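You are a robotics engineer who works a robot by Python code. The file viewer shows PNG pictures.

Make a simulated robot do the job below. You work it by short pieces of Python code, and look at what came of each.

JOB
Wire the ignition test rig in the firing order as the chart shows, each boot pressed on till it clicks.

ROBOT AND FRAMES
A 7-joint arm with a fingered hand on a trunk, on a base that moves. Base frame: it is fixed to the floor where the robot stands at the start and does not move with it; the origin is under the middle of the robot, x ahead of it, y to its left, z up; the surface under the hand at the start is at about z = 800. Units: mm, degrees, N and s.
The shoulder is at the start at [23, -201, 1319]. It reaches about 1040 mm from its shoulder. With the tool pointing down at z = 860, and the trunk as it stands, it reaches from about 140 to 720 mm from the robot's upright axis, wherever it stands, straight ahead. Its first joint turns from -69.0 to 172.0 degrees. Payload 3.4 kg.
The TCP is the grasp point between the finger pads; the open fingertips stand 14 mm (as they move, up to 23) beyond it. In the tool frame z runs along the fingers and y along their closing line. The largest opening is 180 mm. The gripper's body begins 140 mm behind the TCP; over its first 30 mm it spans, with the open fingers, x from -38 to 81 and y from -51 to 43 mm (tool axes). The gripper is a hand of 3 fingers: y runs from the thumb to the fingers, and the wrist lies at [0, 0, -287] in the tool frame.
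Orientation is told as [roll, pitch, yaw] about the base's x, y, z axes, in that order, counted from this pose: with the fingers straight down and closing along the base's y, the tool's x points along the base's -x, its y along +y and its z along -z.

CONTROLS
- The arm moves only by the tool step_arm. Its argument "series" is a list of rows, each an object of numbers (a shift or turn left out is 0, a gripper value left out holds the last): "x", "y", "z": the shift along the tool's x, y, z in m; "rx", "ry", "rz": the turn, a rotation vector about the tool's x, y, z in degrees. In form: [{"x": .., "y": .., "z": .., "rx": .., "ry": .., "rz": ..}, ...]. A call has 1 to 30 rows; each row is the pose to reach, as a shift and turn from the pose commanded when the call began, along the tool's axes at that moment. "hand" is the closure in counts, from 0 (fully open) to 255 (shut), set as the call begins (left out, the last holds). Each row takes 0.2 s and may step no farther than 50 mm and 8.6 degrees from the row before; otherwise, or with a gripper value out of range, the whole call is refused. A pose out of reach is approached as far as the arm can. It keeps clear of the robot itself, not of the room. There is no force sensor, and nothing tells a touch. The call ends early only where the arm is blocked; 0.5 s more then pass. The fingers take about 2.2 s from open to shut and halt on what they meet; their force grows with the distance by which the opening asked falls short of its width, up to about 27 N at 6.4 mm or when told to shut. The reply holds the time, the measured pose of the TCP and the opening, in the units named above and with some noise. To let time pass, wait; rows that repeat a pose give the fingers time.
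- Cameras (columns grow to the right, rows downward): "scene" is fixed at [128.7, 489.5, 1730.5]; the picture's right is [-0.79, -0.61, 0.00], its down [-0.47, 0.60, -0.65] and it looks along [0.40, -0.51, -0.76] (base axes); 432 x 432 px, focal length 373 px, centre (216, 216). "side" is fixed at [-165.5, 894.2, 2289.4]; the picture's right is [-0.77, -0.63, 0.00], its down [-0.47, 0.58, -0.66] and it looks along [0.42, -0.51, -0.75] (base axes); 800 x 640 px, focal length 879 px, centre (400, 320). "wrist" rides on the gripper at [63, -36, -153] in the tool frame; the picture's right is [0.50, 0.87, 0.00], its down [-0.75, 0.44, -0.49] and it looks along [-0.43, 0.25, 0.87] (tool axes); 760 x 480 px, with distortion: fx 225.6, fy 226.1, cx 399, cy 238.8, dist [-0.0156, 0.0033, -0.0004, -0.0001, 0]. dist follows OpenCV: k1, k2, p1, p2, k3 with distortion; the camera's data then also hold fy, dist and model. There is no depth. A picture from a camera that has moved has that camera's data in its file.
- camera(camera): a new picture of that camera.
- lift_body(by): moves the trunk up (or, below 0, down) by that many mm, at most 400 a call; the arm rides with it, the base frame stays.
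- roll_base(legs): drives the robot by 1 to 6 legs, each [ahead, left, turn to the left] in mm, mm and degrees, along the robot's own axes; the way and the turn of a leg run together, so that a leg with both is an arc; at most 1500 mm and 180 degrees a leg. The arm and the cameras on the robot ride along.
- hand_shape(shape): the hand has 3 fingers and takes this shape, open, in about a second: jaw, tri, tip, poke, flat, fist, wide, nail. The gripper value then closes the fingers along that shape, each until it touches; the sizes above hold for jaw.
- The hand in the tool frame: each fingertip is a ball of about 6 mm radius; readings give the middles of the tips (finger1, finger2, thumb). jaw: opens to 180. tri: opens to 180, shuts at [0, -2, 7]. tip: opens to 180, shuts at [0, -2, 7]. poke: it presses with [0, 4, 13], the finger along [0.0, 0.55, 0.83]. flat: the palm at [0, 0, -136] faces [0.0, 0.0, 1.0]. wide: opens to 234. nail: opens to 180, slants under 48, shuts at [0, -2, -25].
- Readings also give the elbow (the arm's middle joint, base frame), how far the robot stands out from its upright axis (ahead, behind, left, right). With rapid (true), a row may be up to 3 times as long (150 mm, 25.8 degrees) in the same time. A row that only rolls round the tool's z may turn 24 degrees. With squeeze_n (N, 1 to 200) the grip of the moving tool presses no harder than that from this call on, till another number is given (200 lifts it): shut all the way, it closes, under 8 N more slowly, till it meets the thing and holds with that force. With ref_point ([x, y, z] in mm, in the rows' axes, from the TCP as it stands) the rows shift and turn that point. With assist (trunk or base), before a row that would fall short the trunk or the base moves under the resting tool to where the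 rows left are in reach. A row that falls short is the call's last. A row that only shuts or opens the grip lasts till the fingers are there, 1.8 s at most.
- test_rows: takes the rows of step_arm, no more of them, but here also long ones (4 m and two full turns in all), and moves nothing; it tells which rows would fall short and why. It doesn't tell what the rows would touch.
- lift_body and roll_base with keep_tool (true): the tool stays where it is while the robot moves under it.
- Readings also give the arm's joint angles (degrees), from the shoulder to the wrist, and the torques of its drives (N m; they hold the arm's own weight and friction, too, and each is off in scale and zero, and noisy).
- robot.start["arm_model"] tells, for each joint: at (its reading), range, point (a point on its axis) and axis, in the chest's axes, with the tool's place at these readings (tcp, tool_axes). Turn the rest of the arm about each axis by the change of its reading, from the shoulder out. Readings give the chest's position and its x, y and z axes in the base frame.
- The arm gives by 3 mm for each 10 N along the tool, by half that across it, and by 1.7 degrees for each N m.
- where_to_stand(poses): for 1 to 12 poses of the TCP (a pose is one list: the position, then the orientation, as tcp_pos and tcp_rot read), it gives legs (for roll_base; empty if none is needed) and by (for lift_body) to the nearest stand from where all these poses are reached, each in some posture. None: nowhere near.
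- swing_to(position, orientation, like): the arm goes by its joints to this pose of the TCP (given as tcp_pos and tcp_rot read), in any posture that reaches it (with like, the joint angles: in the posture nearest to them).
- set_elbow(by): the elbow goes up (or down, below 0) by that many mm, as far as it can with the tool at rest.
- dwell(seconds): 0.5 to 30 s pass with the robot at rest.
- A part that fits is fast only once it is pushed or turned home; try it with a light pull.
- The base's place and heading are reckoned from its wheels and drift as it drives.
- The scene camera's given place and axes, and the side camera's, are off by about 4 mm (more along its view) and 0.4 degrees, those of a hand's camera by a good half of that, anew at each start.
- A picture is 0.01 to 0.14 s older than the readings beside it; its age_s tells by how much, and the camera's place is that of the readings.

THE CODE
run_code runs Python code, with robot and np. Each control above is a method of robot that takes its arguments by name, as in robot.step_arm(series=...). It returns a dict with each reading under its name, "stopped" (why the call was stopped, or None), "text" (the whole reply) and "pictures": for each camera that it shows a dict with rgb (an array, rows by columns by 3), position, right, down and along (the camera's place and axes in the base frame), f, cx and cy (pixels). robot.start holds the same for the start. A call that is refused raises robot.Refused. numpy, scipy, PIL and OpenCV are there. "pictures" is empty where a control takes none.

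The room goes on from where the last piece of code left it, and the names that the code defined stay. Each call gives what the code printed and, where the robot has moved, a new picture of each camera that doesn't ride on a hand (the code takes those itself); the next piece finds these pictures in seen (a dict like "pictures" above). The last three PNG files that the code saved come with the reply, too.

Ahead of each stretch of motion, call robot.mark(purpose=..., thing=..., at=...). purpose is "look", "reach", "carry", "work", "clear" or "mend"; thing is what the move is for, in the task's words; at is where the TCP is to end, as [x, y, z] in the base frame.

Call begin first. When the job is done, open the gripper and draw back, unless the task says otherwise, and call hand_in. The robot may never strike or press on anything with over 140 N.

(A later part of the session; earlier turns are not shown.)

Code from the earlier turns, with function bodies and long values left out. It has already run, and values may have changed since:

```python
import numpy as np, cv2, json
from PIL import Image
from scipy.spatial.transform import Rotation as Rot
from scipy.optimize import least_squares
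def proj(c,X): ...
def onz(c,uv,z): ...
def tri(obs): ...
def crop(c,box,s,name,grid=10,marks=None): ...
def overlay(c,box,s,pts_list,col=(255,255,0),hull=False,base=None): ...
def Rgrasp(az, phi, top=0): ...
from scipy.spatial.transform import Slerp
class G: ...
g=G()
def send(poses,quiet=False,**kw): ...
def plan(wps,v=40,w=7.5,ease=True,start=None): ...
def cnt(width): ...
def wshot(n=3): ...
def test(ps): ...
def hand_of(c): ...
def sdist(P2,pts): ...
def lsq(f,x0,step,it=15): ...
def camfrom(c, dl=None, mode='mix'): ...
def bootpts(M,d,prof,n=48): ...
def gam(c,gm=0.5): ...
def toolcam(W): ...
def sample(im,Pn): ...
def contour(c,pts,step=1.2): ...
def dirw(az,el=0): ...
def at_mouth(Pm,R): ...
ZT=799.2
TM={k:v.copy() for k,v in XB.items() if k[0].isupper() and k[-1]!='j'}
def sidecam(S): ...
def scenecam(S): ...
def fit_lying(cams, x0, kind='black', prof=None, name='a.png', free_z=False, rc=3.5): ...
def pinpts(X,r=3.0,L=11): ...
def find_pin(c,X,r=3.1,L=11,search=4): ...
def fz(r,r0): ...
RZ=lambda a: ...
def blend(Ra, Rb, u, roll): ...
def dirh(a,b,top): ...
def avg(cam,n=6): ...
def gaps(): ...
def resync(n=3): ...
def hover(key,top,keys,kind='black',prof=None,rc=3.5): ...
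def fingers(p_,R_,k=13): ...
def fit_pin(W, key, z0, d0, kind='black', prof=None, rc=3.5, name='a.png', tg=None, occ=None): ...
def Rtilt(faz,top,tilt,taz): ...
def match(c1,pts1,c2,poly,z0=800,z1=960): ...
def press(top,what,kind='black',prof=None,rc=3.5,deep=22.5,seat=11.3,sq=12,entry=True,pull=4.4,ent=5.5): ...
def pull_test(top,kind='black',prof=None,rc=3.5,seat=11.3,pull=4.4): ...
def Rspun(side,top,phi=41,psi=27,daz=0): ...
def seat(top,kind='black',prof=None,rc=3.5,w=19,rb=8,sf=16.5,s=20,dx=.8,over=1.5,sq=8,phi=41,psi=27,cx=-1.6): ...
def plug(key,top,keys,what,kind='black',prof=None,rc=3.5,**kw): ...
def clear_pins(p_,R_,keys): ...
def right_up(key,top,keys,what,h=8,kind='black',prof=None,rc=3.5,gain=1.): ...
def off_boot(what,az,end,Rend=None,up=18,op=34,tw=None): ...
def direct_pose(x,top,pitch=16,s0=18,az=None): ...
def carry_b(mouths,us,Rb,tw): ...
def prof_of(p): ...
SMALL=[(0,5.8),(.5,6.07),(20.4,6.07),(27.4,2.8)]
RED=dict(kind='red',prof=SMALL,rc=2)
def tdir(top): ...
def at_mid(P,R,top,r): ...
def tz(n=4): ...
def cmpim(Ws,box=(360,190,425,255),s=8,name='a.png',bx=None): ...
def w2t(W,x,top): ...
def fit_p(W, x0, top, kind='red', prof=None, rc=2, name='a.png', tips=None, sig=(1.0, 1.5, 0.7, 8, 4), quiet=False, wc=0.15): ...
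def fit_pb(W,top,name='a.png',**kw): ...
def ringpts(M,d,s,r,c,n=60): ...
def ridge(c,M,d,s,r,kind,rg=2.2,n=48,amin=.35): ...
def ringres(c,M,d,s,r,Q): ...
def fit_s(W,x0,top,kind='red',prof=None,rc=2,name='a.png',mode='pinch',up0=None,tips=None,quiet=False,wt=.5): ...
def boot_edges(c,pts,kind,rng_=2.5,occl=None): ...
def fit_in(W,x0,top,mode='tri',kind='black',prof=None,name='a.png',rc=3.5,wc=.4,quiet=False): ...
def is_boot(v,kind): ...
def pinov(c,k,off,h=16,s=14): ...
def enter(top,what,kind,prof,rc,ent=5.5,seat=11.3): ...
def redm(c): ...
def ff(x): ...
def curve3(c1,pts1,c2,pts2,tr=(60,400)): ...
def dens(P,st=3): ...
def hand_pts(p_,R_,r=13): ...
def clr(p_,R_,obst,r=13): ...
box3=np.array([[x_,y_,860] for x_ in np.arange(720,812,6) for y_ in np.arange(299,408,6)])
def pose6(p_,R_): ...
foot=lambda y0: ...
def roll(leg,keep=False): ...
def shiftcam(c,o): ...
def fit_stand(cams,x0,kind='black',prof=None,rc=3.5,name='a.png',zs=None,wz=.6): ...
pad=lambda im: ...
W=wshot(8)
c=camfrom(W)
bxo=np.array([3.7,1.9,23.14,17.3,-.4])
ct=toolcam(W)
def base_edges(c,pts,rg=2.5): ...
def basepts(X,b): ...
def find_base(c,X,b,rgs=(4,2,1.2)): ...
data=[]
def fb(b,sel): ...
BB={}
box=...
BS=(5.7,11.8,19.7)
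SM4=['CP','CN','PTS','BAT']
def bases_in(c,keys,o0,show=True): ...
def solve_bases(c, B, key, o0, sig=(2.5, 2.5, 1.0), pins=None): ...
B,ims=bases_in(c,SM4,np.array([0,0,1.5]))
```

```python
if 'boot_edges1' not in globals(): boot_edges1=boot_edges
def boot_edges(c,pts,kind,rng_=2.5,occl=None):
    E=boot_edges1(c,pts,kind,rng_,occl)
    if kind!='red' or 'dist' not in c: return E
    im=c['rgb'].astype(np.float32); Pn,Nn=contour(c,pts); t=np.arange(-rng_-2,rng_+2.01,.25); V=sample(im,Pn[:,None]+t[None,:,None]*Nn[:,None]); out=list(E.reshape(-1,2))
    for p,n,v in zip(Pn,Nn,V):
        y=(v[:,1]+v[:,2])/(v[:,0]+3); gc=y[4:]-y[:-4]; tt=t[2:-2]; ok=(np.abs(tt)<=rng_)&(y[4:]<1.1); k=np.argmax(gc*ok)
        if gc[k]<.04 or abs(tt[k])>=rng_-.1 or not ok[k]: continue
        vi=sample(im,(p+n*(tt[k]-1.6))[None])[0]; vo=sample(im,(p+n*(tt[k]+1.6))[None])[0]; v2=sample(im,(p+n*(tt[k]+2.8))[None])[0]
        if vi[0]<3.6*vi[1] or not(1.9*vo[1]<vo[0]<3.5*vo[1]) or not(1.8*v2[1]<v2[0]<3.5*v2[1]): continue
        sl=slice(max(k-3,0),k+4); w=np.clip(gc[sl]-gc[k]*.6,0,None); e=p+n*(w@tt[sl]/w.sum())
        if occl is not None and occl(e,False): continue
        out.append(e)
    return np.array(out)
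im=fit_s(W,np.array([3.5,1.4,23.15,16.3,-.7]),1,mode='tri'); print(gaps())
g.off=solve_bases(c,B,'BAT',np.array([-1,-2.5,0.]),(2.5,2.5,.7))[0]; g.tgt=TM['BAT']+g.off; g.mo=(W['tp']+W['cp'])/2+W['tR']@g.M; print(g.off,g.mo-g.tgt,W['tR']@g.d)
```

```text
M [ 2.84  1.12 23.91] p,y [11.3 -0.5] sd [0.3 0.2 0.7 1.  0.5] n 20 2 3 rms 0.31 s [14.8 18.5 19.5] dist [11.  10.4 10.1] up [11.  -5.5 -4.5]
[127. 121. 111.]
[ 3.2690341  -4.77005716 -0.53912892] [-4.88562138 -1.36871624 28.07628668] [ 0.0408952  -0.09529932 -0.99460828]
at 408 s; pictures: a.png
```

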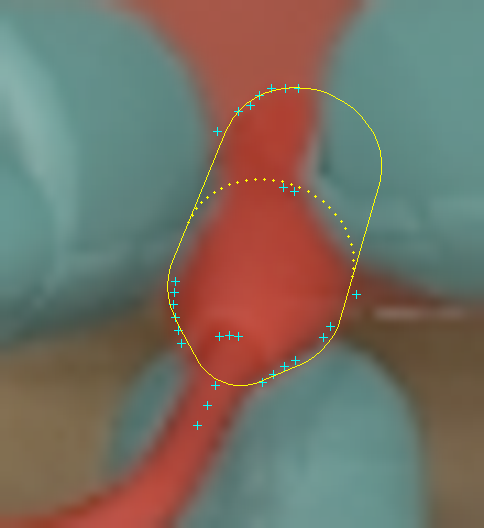

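```python
def track(c0,c1,P,t0=(0,0,0),sz=1.):
    gr=lambda c:cv2.GaussianBlur(c['rgb'].astype(np.float32),(0,0),.9)
    I0,I1=gr(c0),gr(c1); v0=sample(I0,proj(c0,P)); t=np.array(t0,float)
    ok=~((v0[:,1]>v0[:,0]+4)&(v0[:,2]>v0[:,0])); v1=sample(I1,proj(c1,P+t)); ok&=~((v1[:,1]>v1[:,0]+4)&(v1[:,2]>v1[:,0])); P=P[ok]; a0=v0[ok].mean(1); a0=(a0-a0.mean())/a0.std()
    def f(t): a=sample(I1,proj(c1,P+t)).mean(1); a=(a-a.mean())/a.std(); return np.r_[(a-a0),(t[2]-t0[2])/sz*.5]
    best=min(((np.sum(f(t+[dx,dy,0])**2),dx,dy) for dx in np.arange(-3,3.1,1) for dy in np.arange(-3,3.1,1))); t=t+[best[1],best[2],0]
    t,r_=lsq(f,t,np.full(3,.08),12); return t,np.sqrt(np.mean(r_**2)),len(P)
def lower_to(top,what,h,spin=0):
    v=g.R@g.d; ax=np.cross(v,[0,0,-1.]); an=np.arcsin(np.linalg.norm(ax)); Rn=RZ(spin)@Rot.from_rotvec(ax/np.linalg.norm(ax)*an).as_matrix()@g.R
    mo=g.p+g.R@g.M; T=mo+(g.tgt-g.mo)+[0,0,h]; robot.mark(purpose="work",thing=what,at=list((at_mouth(g.tgt-[0,0,11],Rn)[0]).round()))
    Sf=Slerp([0,1],Rot.from_matrix([g.R,Rn])); n=max(4,int(np.degrees(Rot.from_matrix(Rn@g.R.T).magnitude())/6)+2)
    us=np.arange(1,n+1)/n; send([at_mouth(mo+(T-mo)*np.array([min(1,u*1.5),min(1,u*1.5),1-(1-u)**1.5]),Sf(min(1,u*1.3)).as_matrix()) for u in us],quiet=True)
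g.bx=np.array([3.15,1.15,23.5,13.5,-.7]); g.M=g.bx[:3].copy(); g.d=dirh(13.5,-.7,1); g.mo=(W['tp']+W['cp'])/2+W['tR']@g.M
zb=g.tgt[2]-19.7; print([onz(c,uv,zb).round() for uv in ((328,136),(438,133),(438,160),(333,160))])
g.PL_=np.array([[x_,y_,zb] for y_ in np.arange(298,404,.7) for x_ in np.arange(720,752,.7)]); g.PL_[:,0]+=(g.PL_[:,1]-350)*.05
g.c0=c; g.tg0=g.tgt.copy()
lower_to(1,"red wire's boot on BAT",5.5)
W=wshot(5); g.W2=W; c=camfrom(W); t,rms_,n_=track(g.c0,c,g.PL_); print('track',t.round(2),round(rms_,2),n_)
B,ims=bases_in(c,SM4,g.off+t)
bx1=g.bx.copy(); im=fit_s(W,g.bx,1,mode='tri',name=None); g.tgt=g.tg0+t; g.mo=(W['tp']+W['cp'])/2+W['tR']@g.M; print('mouth-target',(g.mo-g.tgt).round(2),'with old pose',((W['tp']+W['cp'])/2+W['tR']@bx1[:3]-g.tgt).round(2),W['tR']@g.d)
a_=overlay(c,(312,110,444,242),4,[pinpts(g.tgt,2.1,11),basepts(g.tgt,BS)],hull=True,base=crop(gam(c,.7),(312,110,444,242),4,None,grid=0)); Image.fromarray(np.hstack([a_,im])).save('a.png')
```

```text
[array([723., 296., 867.]), array([731., 400., 867.]), array([754., 398., 867.]), array([746., 293., 867.])]
track [-1.38  0.36 -0.4 ] 0.13 6992
  CP [-0.15 -2.58] 56;  CN [-0.83 -3.17] 45;  PTS [-0.98 -1.36] 35;  BAT [-0.24  0.34] 32;
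M [ 3.56  0.24 23.49] p,y [13.4 -3.1] sd [0.3 0.2 0.6 1.  0.5] n 19 4 3 rms 0.28 s [14.1 18.8 18.9] dist [11.3 10.5  9.7] up [11.3 -5.1 -4.1]
mouth-target [ 0.01 -0.56  6.56] with old pose [ 0.9  -0.1   6.54] [-0.03278598 -0.01613711 -0.99933211]
at 409 s; pictures: scene, side, a.png
```

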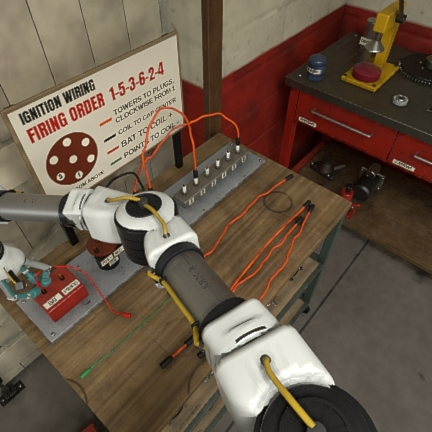

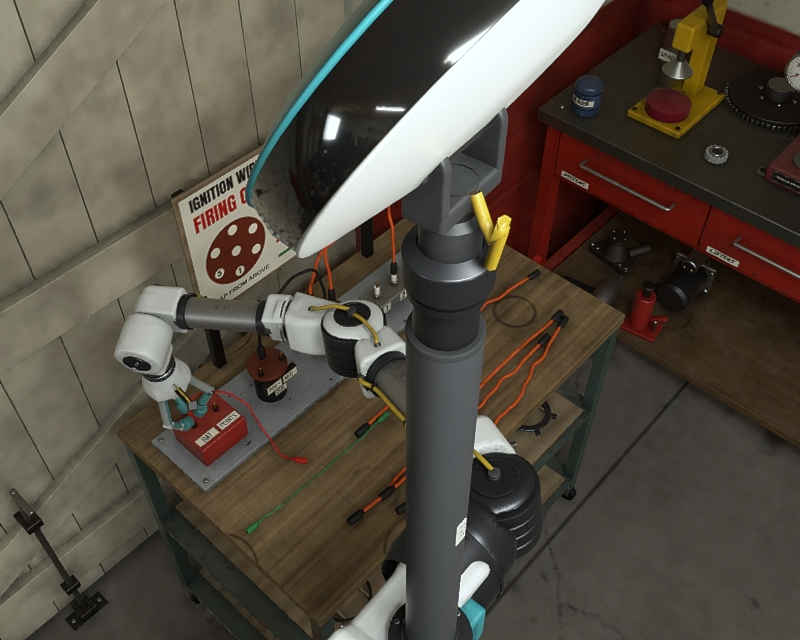

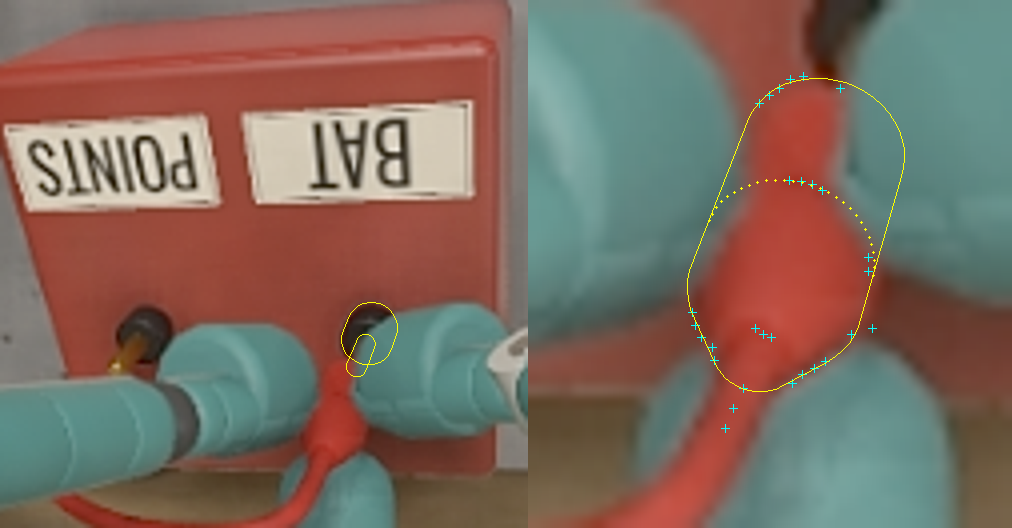

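```python
g.bx=np.array([3.2,1.0,23.5,13.5,-1.2]); g.M=g.bx[:3].copy(); g.d=dirh(13.5,-1.2,1); g.mo=g.tgt+[.7,-.2,6.5]
def sstate(tag,top,kind,r0,fit=True):
    r=g.last; W=wshot(3); c=camfrom(W); t,rms_,n_=track(g.c0,c,g.PL_,g.tgt-g.tg0); F=fz(r,r0); tg=g.tg0+t; mo=(W['tp']+W['cp'])/2+W['tR']@g.M-tg; ct=toolcam(W); box=(372,186,416,236)
    print(tag,'F',F.round(1),'err',(W['tp']-W['cp']).round(1),'mouth (no slip)',mo.round(1),'trk',round(rms_,2),'w',g.last['gripper_width'],g.last['fingertips'])
    im=overlay(ct,box,10,[bootpts(g.M,g.d,SMALL)],hull=True,base=crop(gam(ct,.7),box,10,None,grid=0)); im=overlay(c,box,10,[basepts(tg,BS)],col=(0,255,255),hull=True,base=im)
    g.ims.append(im); Image.fromarray(np.hstack(g.ims[-4:])).save('a.png'); g.Wl=W; return F,mo
g.RA=g.R.copy(); g.pA=g.p+(g.tgt-g.mo); g.ims=[]
send([(g.pA+[0,0,z],g.RA) for z in (5,4)],quiet=True); g.r0=g.last
send([(g.pA+[0,0,z],g.RA) for z in (2,0,-2)],quiet=True); F,mo=sstate('in',1,'red',g.r0)
if F[2]<3.5:
    send([(g.pA+[0,0,z],g.RA) for z in (-4,-6.5)],quiet=True); F,mo=sstate('in2',1,'red',g.r0)
```

```text
in F [-0.4 -0.7  3. ] err [ 1.6 -1.2  1.4] mouth (no slip) [ 0.7  1.  -1.5] trk 0.15 w 11.1 [[8.7, 5.0, 7.5], [-9.5, 4.4, 6.9], [-0.1, -10.1, 6.9]]
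in2 F [-0.3 -0.3  3.4] err [ 0.4 -1.2  3.4] mouth (no slip) [ 0.7  1.  -5. ] trk 0.16 w 11.1 [[8.5, 3.9, 6.7], [-8.9, 4.2, 5.4], [-0.1, -10.1, 6.9]]
at 412 s; pictures: scene, side, a.png
```

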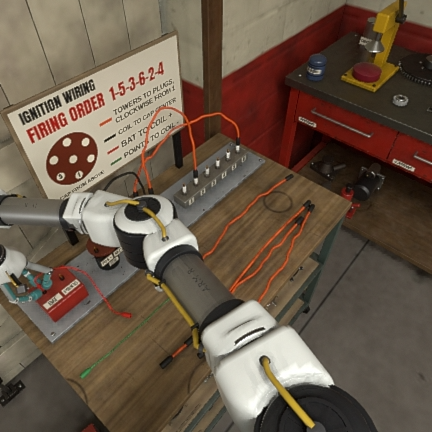

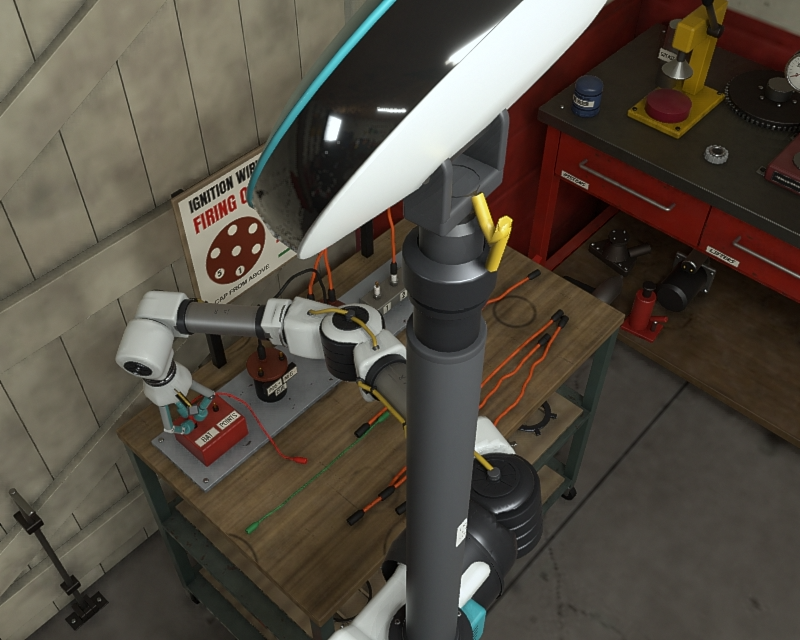

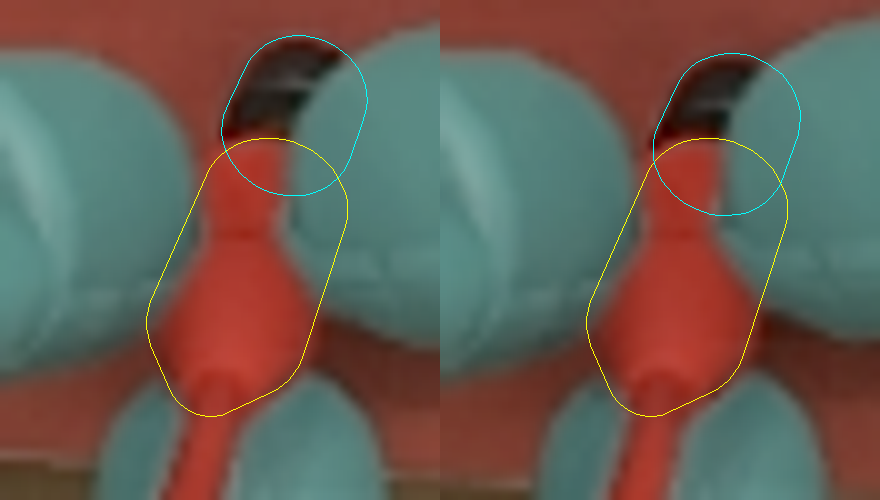

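```python
send([(g.pA-[0,0,z],g.RA) for z in (9,11.5,14,16.5,18.5)],hand=255,squeeze_n=11,quiet=True); F,mo=sstate('home',1,'red',g.r0)
bx1=g.bx.copy(); im=fit_s(g.Wl,g.bx,1,mode='tri',name='b.png'); print(((g.Wl['tp']+g.Wl['cp'])/2+g.Wl['tR']@g.M-(g.tg0+track(g.c0,camfrom(g.Wl),g.PL_,g.tgt-g.tg0)[0])).round(1)); g.bx=bx1; g.M=bx1[:3]; g.d=dirh(*bx1[3:],1)
```

```text
home F [-1.  -2.3 15.4] err [ 0.2 -0.5  8.5] mouth (no slip) [  1.2   1.2 -11.1] trk 0.16 w 13.2 [[9.9, 3.6, 6.2], [-8.4, 3.0, 6.1], [0.7, -10.5, 6.8]]
M [ 3.05 -0.62 19.01] p,y [11.9 -3.8] sd [0.4 0.3 0.6 1.3 0.6] n 19 6 6 rms 0.25 s [10.9 14.9 12.9] dist [10.5  9.5  9.3] up [10.5 -5.3 -4.3]
[-0.2  0.9 -6.5]
at 413 s; pictures: scene, side, a.png, b.png
```

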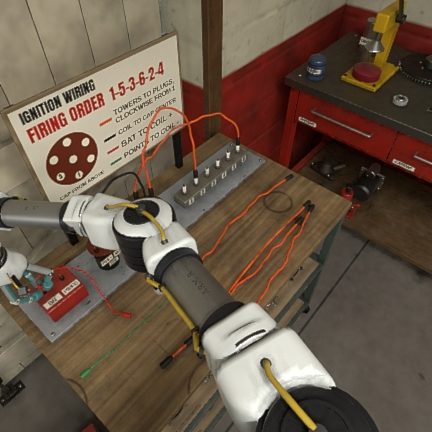

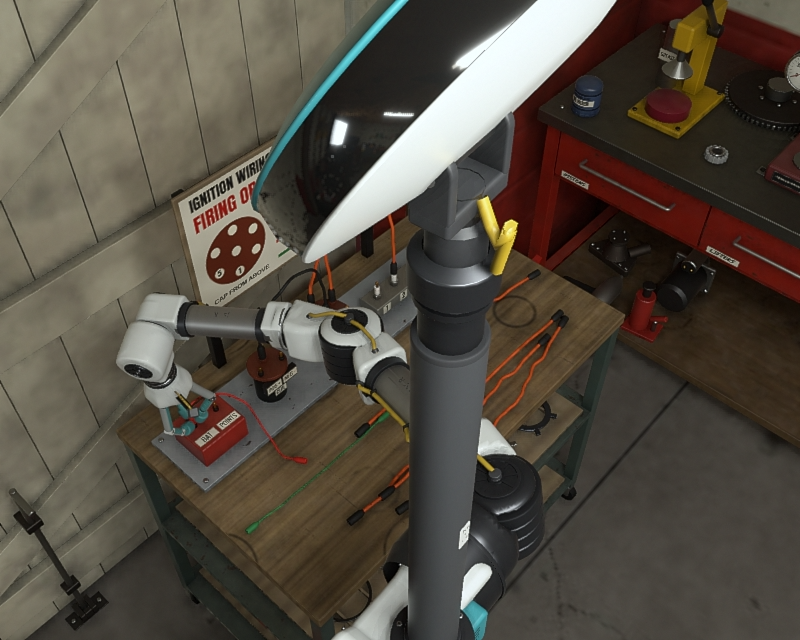

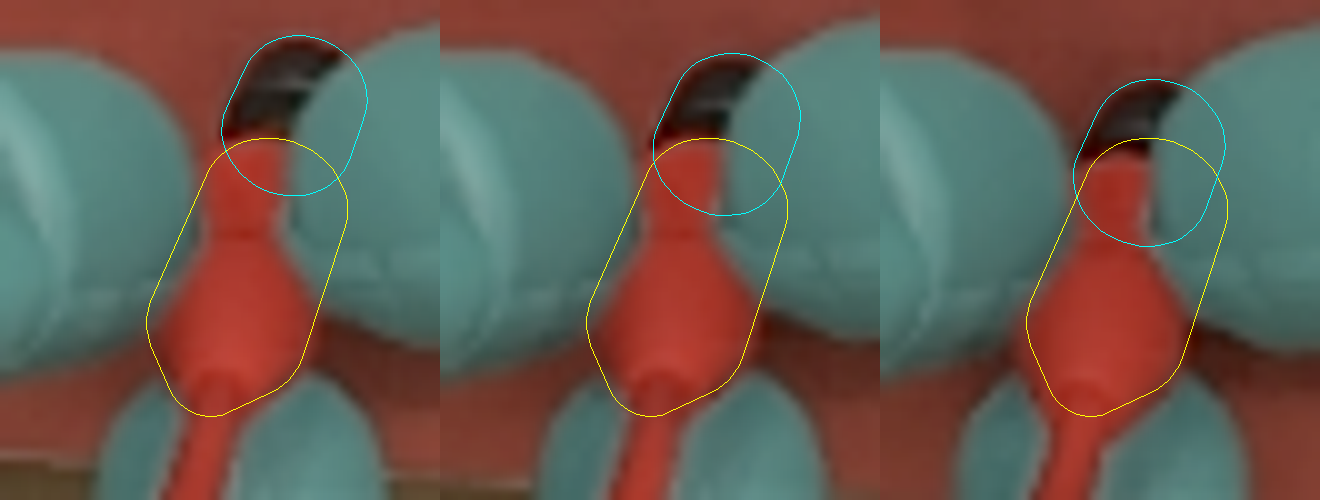

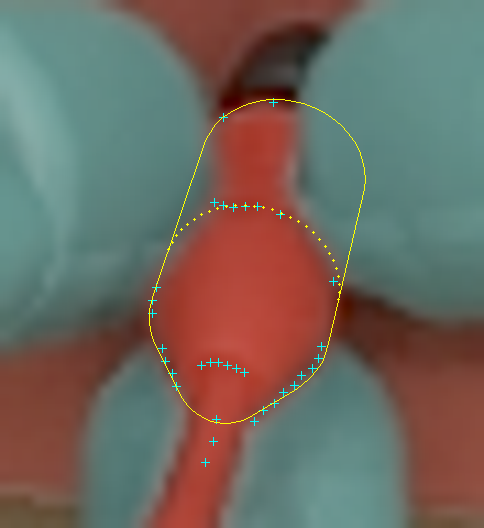

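```python
g.pA=g.pA+[-.3,-.8,0]; g.bx=np.array([3.0,0.,19.3,12,-3.]); g.M=g.bx[:3].copy(); g.d=dirh(12,-3,1)
send([(g.pA-[0,0,z],g.RA) for z in (17,17,19,21,23)],hand=255,squeeze_n=20,quiet=True); F,mo=sstate('home',1,'red',g.r0)
bx1=g.bx.copy(); im=fit_s(g.Wl,g.bx,1,mode='tri',name='b.png'); print(((g.Wl['tp']+g.Wl['cp'])/2+g.Wl['tR']@g.M-(g.tg0+track(g.c0,camfrom(g.Wl),g.PL_,g.tgt-g.tg0)[0])).round(1))
```

```text
home F [-1.  -1.6 15.1] err [ 1.2 -1.4  8.8] mouth (no slip) [ -0.5   0.4 -12.3] trk 0.17 w 13.3 [[7.7, 4.2, 5.6], [-7.9, 2.5, 5.0], [-0.2, -10.2, 4.6]]
M [ 3.79 -1.19 18.01] p,y [14.3 -7.5] sd [0.5 0.4 0.6 1.6 0.7] n 22 2 2 rms 0.23 s [10.8 15.7 14.1] dist [9.1 8.5 8.9] up [ 9.  -4.8 -4.4]
[ -2.    0.2 -11.1]
at 415 s; pictures: scene, side, a.png, b.png
```

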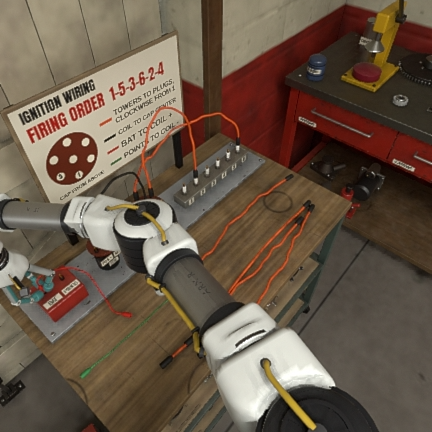

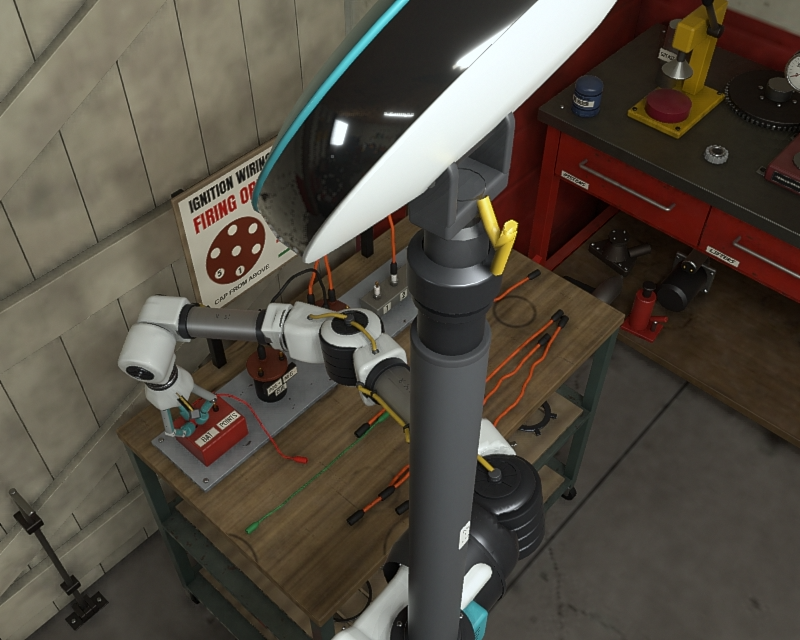

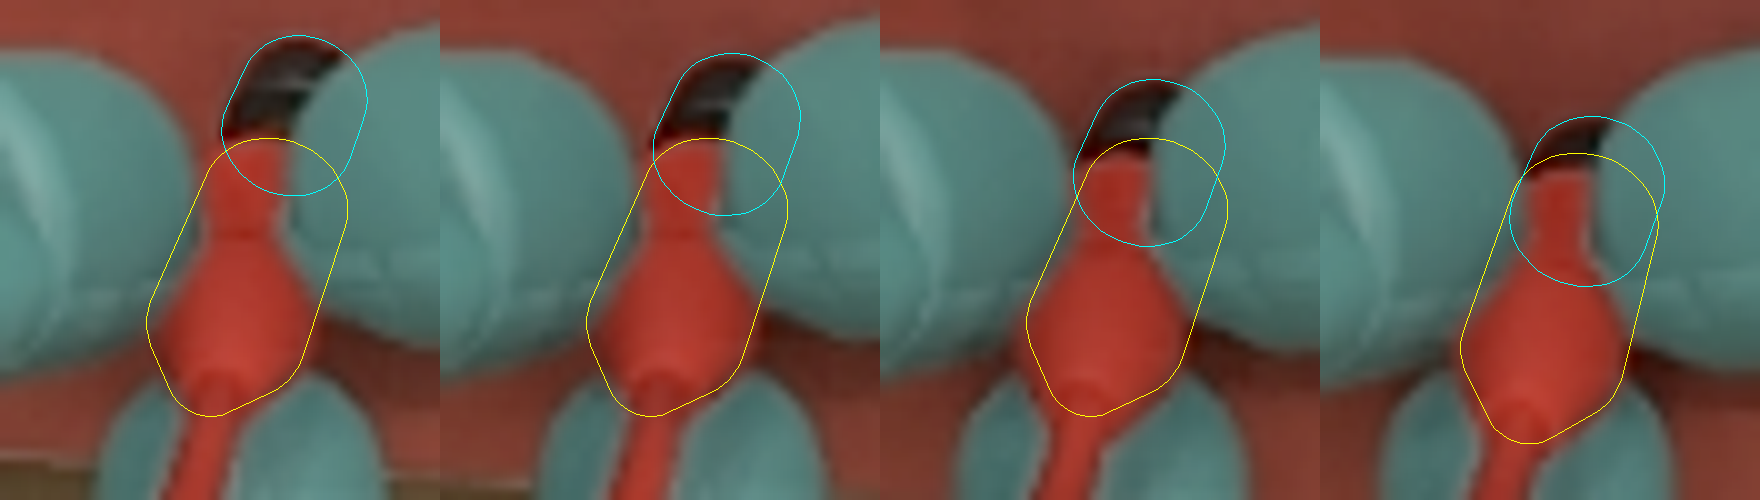

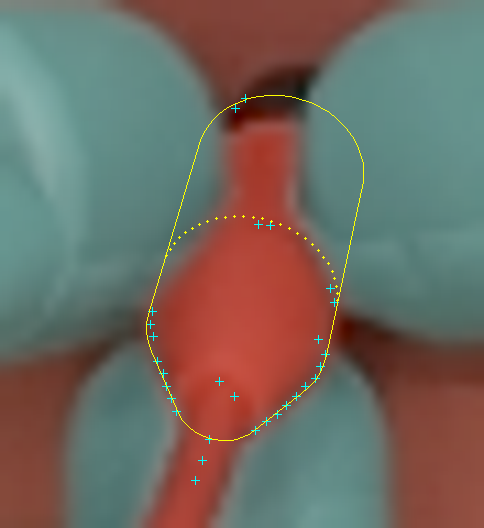

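```python
g.bx=np.array([3.0,-.3,17.2,12,-4.]); g.M=g.bx[:3].copy(); g.d=dirh(12,-4,1); g.ims=g.ims[-1:]
send([(g.pA-[0,0,z],g.RA) for z in (24.5,26)],quiet=True); F,mo=sstate('more',1,'red',g.r0)
n0=26-(F[2]-1)*.56; print('n0',n0); g.n0=n0
send([(g.pA-[0,0,z],g.RA) for z in ((26+n0)/2,n0-1.5,n0-5.5)],quiet=True); F,mo=sstate('pull',1,'red',g.r0)
```

```text
more F [-1.3 -1.9 18.9] err [ 1.6 -1.4 10.3] mouth (no slip) [ -0.9   0.6 -11.3] trk 0.18 w 13.6 [[6.5, 4.5, 5.0], [-9.4, 0.9, 5.3], [-0.2, -10.2, 4.6]]
n0 15.980982107888645
pull F [-1.5  0.7 -4.7] err [-1.1 -1.2 -2. ] mouth (no slip) [-1.4  0.2 -8.6] trk 0.17 w 12.5 [[7.3, 4.9, 5.7], [-9.5, 1.3, 5.8], [0.0, -9.3, 4.7]]
at 417 s; pictures: scene, side, a.png
```

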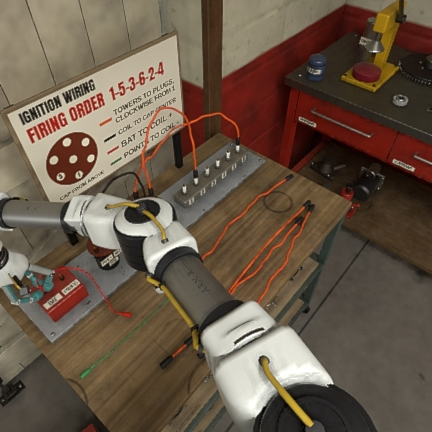

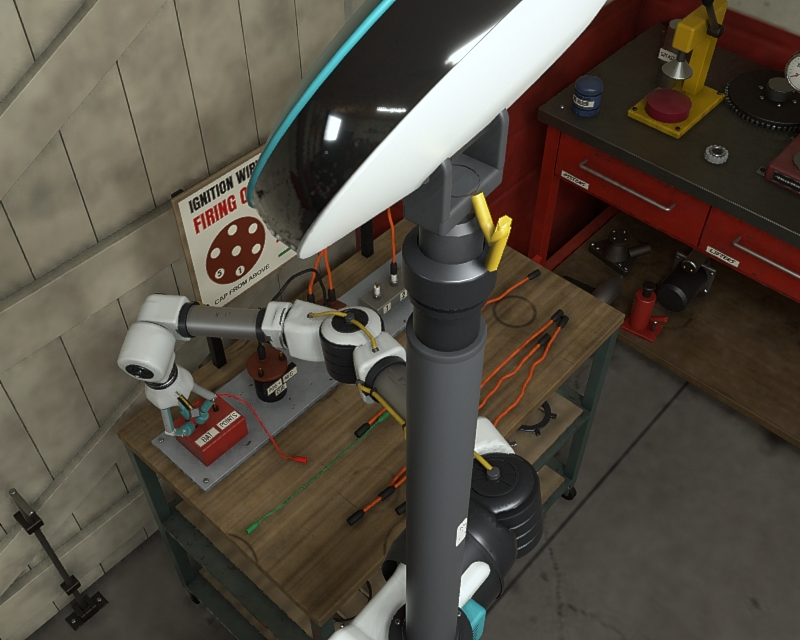

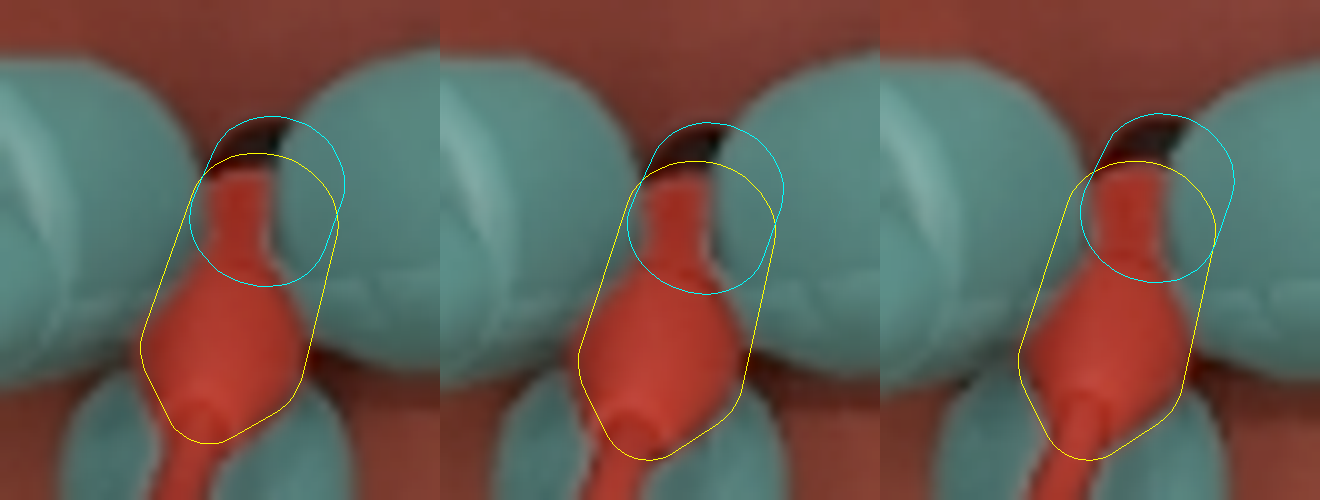

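```python
g.done.add('BAT') if isinstance(g.done,set) else g.done.append('BAT')
g.offB=g.tgt-TM['BAT']
Rend=Rtilt(165,1,4,100)
r=off_boot("red wire's boot on BAT",125,[672,415,1000],Rend,up=22,op=34)
W=wshot(5); c=camfrom(W); S=avg('side',6); cs=sidecam(S); Sc=avg('scene',6); cc=scenecam(Sc); g.W7=W
crop(gam(c,.7),(150,0,650,380),3,'a.png',grid=50); crop(gam(cs,.7),(170,350,330,490),8,'b.png',grid=20);
```

```text
t 421.0 pos [ 671.6  412.8 1001.5] err [-0.4 -2.2  1.5] rot [ 0.1 -0.1 -0. ] w 34.8 stop None
  q [84.2, 36.8, -84.3, 78.1, -99.2, 92.6, 115.1] tau [26.92, -0.72, 9.66, 2.17, 1.02, -0.18, 0.15] elbow [412.6, 182.8, 1291.8] tips [[20.1, 10.2, 6.8], [-20.2, 11.0, 7.0], [0.8, -22.1, 6.7]] chest [77.4, 587.6, 1324.3]
at 421 s; pictures: scene, side, a.png, b.png
```

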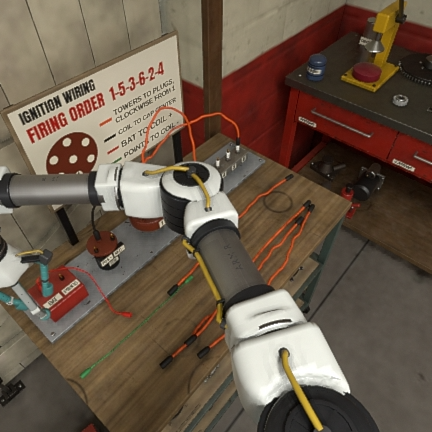

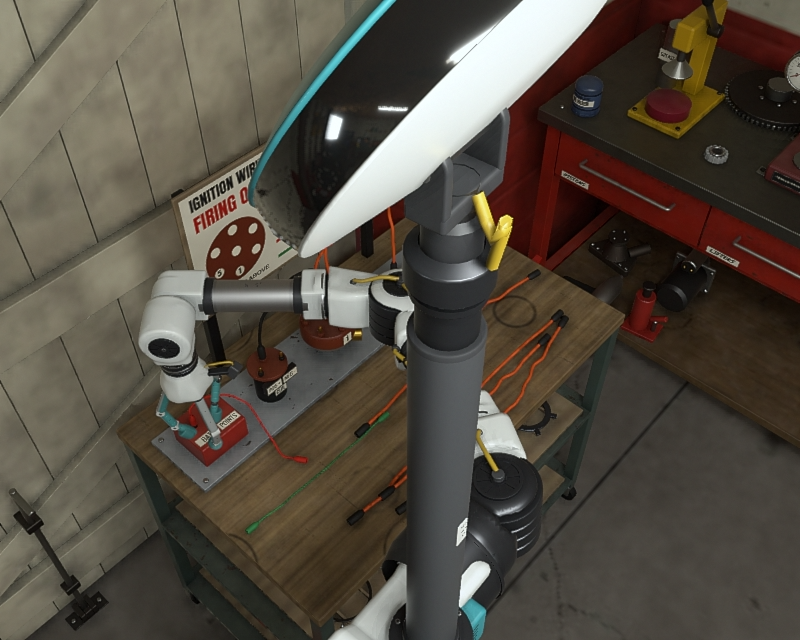

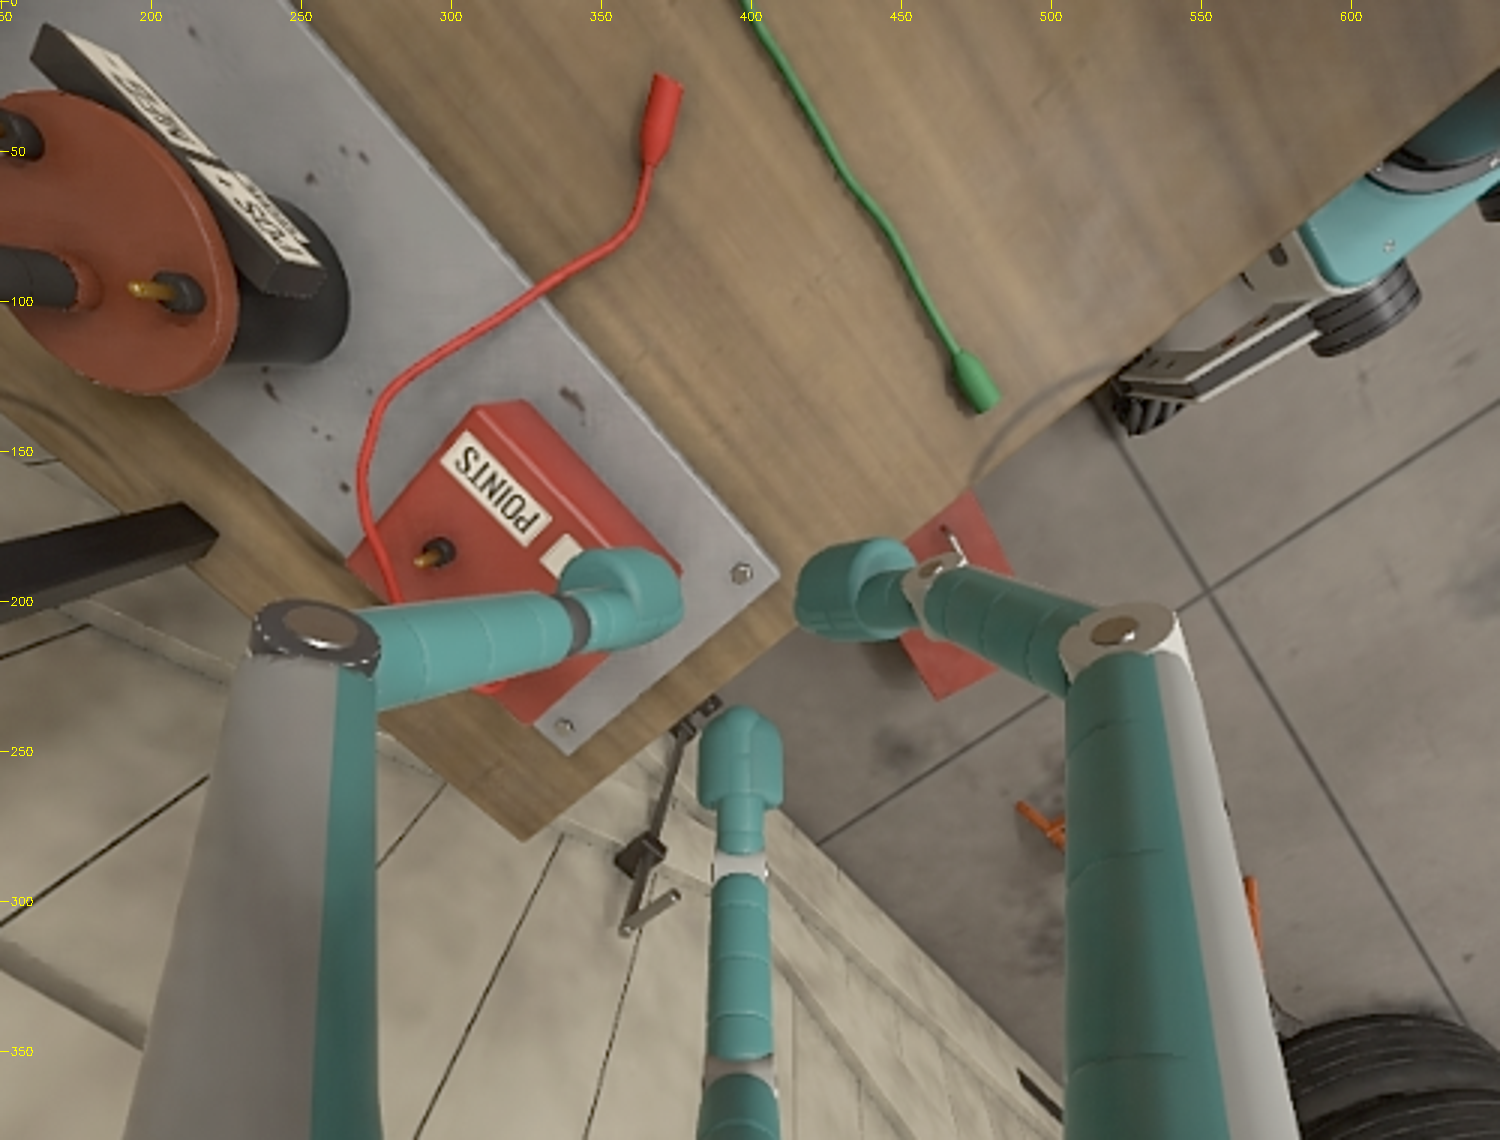

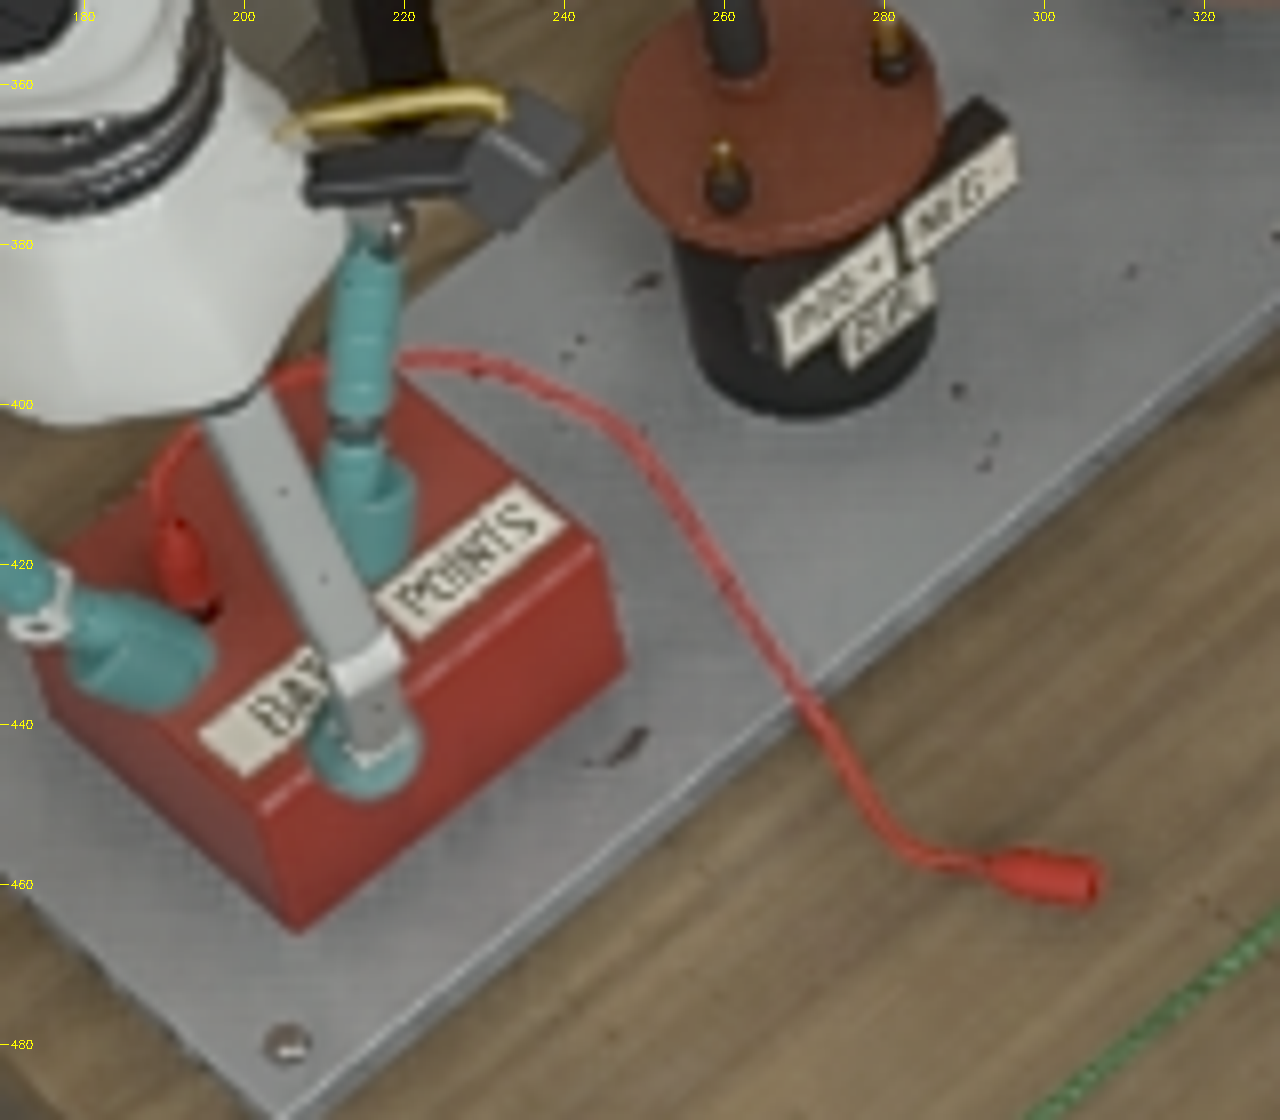

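```python
B,ims=bases_in(c,['CP','PTS'],np.array([0,-3.,0])); print(solve_bases(c,B,'CP',np.array([0,-3.,0])))
g.off=np.array([0,-3.,0]); cs2=shiftcam(cs,g.off); cc2=shiftcam(cc,g.off)
m,e=tri([(c,(372.5,27)),(cs2,(306.3,460))]); t_,e2=tri([(c,(366.5,54)),(cs2,(293,457.7))]); print(m.round(1),e,t_.round(1),e2)
dd=(m-t_)/np.linalg.norm(m-t_); x0=[*m,np.degrees(np.arctan2(dd[1],dd[0])),np.degrees(np.arcsin(dd[2]))]; print(np.round(x0,1))
xl=fit_stand([c,cs2,cc2],x0,wz=.2,**RED)
Wr=curve3(c,[(364,64),(358,78),(345,87),(325,99),(300,115),(282,128),(272,148),(272,170),(280,195)],cs2,[(293,457.7),(285,457),(280,453),(273,442),(265,430),(257,417),(249,405),(240,398),(228,394),(218,394),(205,396)],(150,450)); print(Wr.round(1))
```

```text
CP [1.46 0.75] 56;  PTS [-0.39  0.03] 35;
(array([ 0.21226324, -2.52178579, -1.20241602]), np.float64(-0.2519914951302532))
[582.2 268.1 806. ] [array([-0.7, -1.2]), array([-0.5,  0.4])] [606.6 280.2 805.7] [array([-0.4, -0.7]), array([-0.3,  0.2])]
[ 582.2  268.1  806.  -153.6    0.8]
mouth [581.3 268.3 804. ] az,el [-157.7   10.5] tail [606.2 278.6 799. ] [57, 28, 21]
[[616.6 284.5 802.3   0.1]
 [631.7 298.2 841.4   0. ]
 [653.3 281.8 800.1   0.1]
 [681.5 273.7 811.1   0. ]
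 [681.6 304.5 943.2   0. ]
 [736.3 266.  854.3   0. ]
 [746.2 283.2 894.4   0.1]
 [759.4 300.  908.8   0. ]
 [769.2 324.3 922.2   0. ]]
at 421 s; pictures: a.png
```

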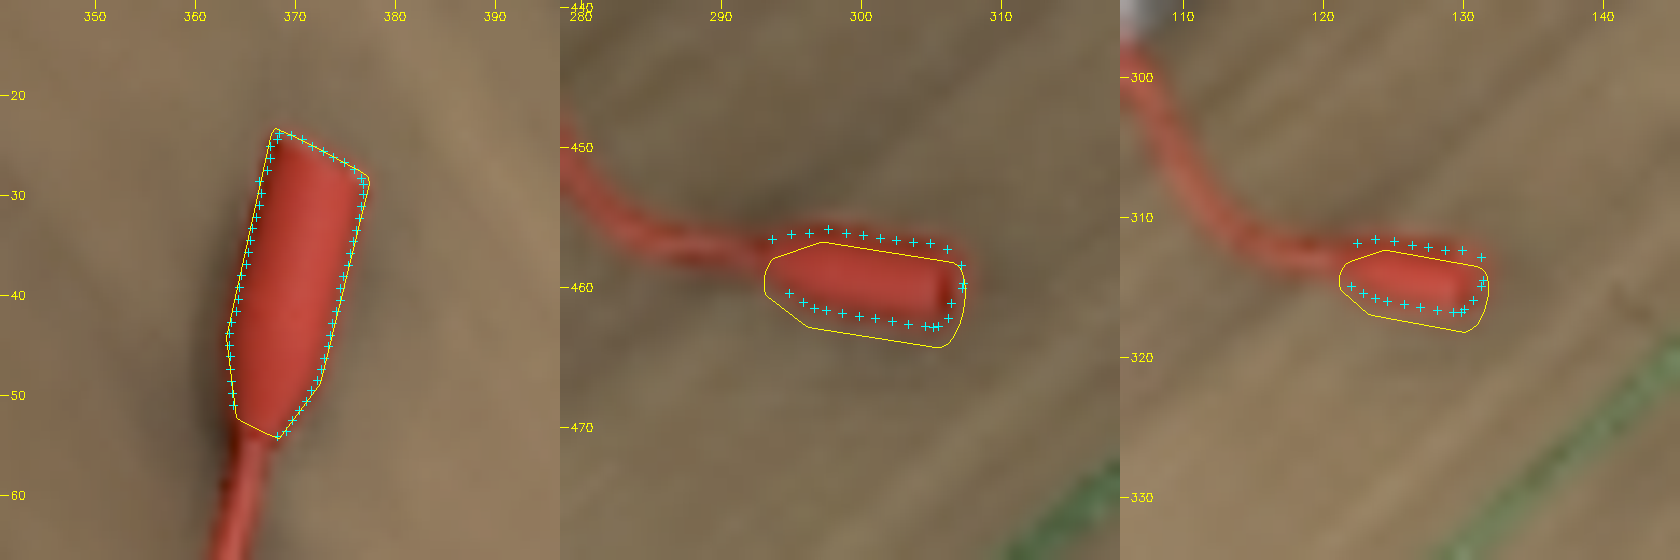

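```python
xl=np.array([582,268.2,805.3,-155,0.]); PH=49
def pinch_pose(xl,top,phi,s=17.5,r=16.5,h=5.4,zs=None):
    zs=ZT if zs is None else zs; R_=Rgrasp(xl[3],phi,top); fw=(r-12)/2*np.sin(np.radians(phi))
    return at_mid(np.r_[(xl[:3]-dirw(xl[3])*(s+fw))[:2],zs+h],R_,top,r)
pg,Rg=pinch_pose(xl,1,PH); ph=pg-Rg[:,2]*16+[0,0,16]
ob={'box':(box3+[0,-3,5],3),'wire':(dens([(607,280,803),(630,286,802),(655,282,803),(682,274,812),(736,266,854),(746,283,894),(759,300,909),(769,324,922),(774,355,932),(776,373,910)]),2),'coil':(np.array([[757+45*np.cos(a),188+45*np.sin(a),z] for a in np.arange(0,6.3,.15) for z in (885,900)]+[[712,y_,z] for y_ in range(148,232,6) for z in (875,895)]),2)}
tw=np.degrees(Rot.from_matrix(g.R.T@Rg).as_rotvec()[2])
wps=[((632,355,965),blend(g.R,Rg,.3,tw)),((610,300,885),blend(g.R,Rg,.8,tw)),(ph,Rg)]
ps=plan(wps,34,7); cl=[clr(p_,R_,ob,18) for p_,R_ in ps]; print({k:min(c_[k] for c_ in cl) for k in cl[0]},len(ps)); print(pg.round(1),clr(pg+[0,0,1.5],Rg,ob,17))
r=test(ps+[(pg,Rg)])
if 'every row' in r['text']:
    robot.mark(purpose="reach",thing="red wire's other boot",at=list(pg.round()))
    send(ps,hand=cnt(21),squeeze_n=4); W=wshot(4); g.Wh=W; c=camfrom(W)
    xl=fit_stand([c],xl,**RED); xf=fit_lying([c],xl,name='b.png',**RED)
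```

```text
{'box': (31.1, 't'), 'wire': (25.0, 't'), 'coil': (30.8, 't')} 11
[597.9 275.6 815.3] {'box': (24.9, 't'), 'wire': (9.0, '2'), 'coil': (37.9, 't')}
every row is in reach
fingertips at the last pose, as now bent (base frame): [[579.0, 265.0, 825.0], [595.0, 294.0, 803.0], [611.0, 258.0, 803.0]]
t 424.5 pos [608.  276.5 843.8] err [ 0.6 -3.6  0.4] rot [ 0.3 -0.4  0.2] w 20.3 stop None
  q [72.4, 16.3, -97.5, 20.6, -99.0, 107.2, 38.8] tau [31.12, 1.2, 4.86, 1.14, 0.92, 0.21, 0.14] elbow [449.8, 307.9, 1204.4] tips [[14.3, 10.2, 6.7], [-15.4, 7.5, 6.6], [0.1, -17.5, 7.9]] chest [77.8, 588.0, 1324.3]
mouth [581.  267.4 805.4] az,el [-157.3    3.6] tail [606.3 277.9 803.7] [43]
mouth [581.4 267.6 805.6] az,el [-159.2    0.3] tail [607.  277.4 805.5] [44]
at 424 s; pictures: scene, side, a.png, b.png
```

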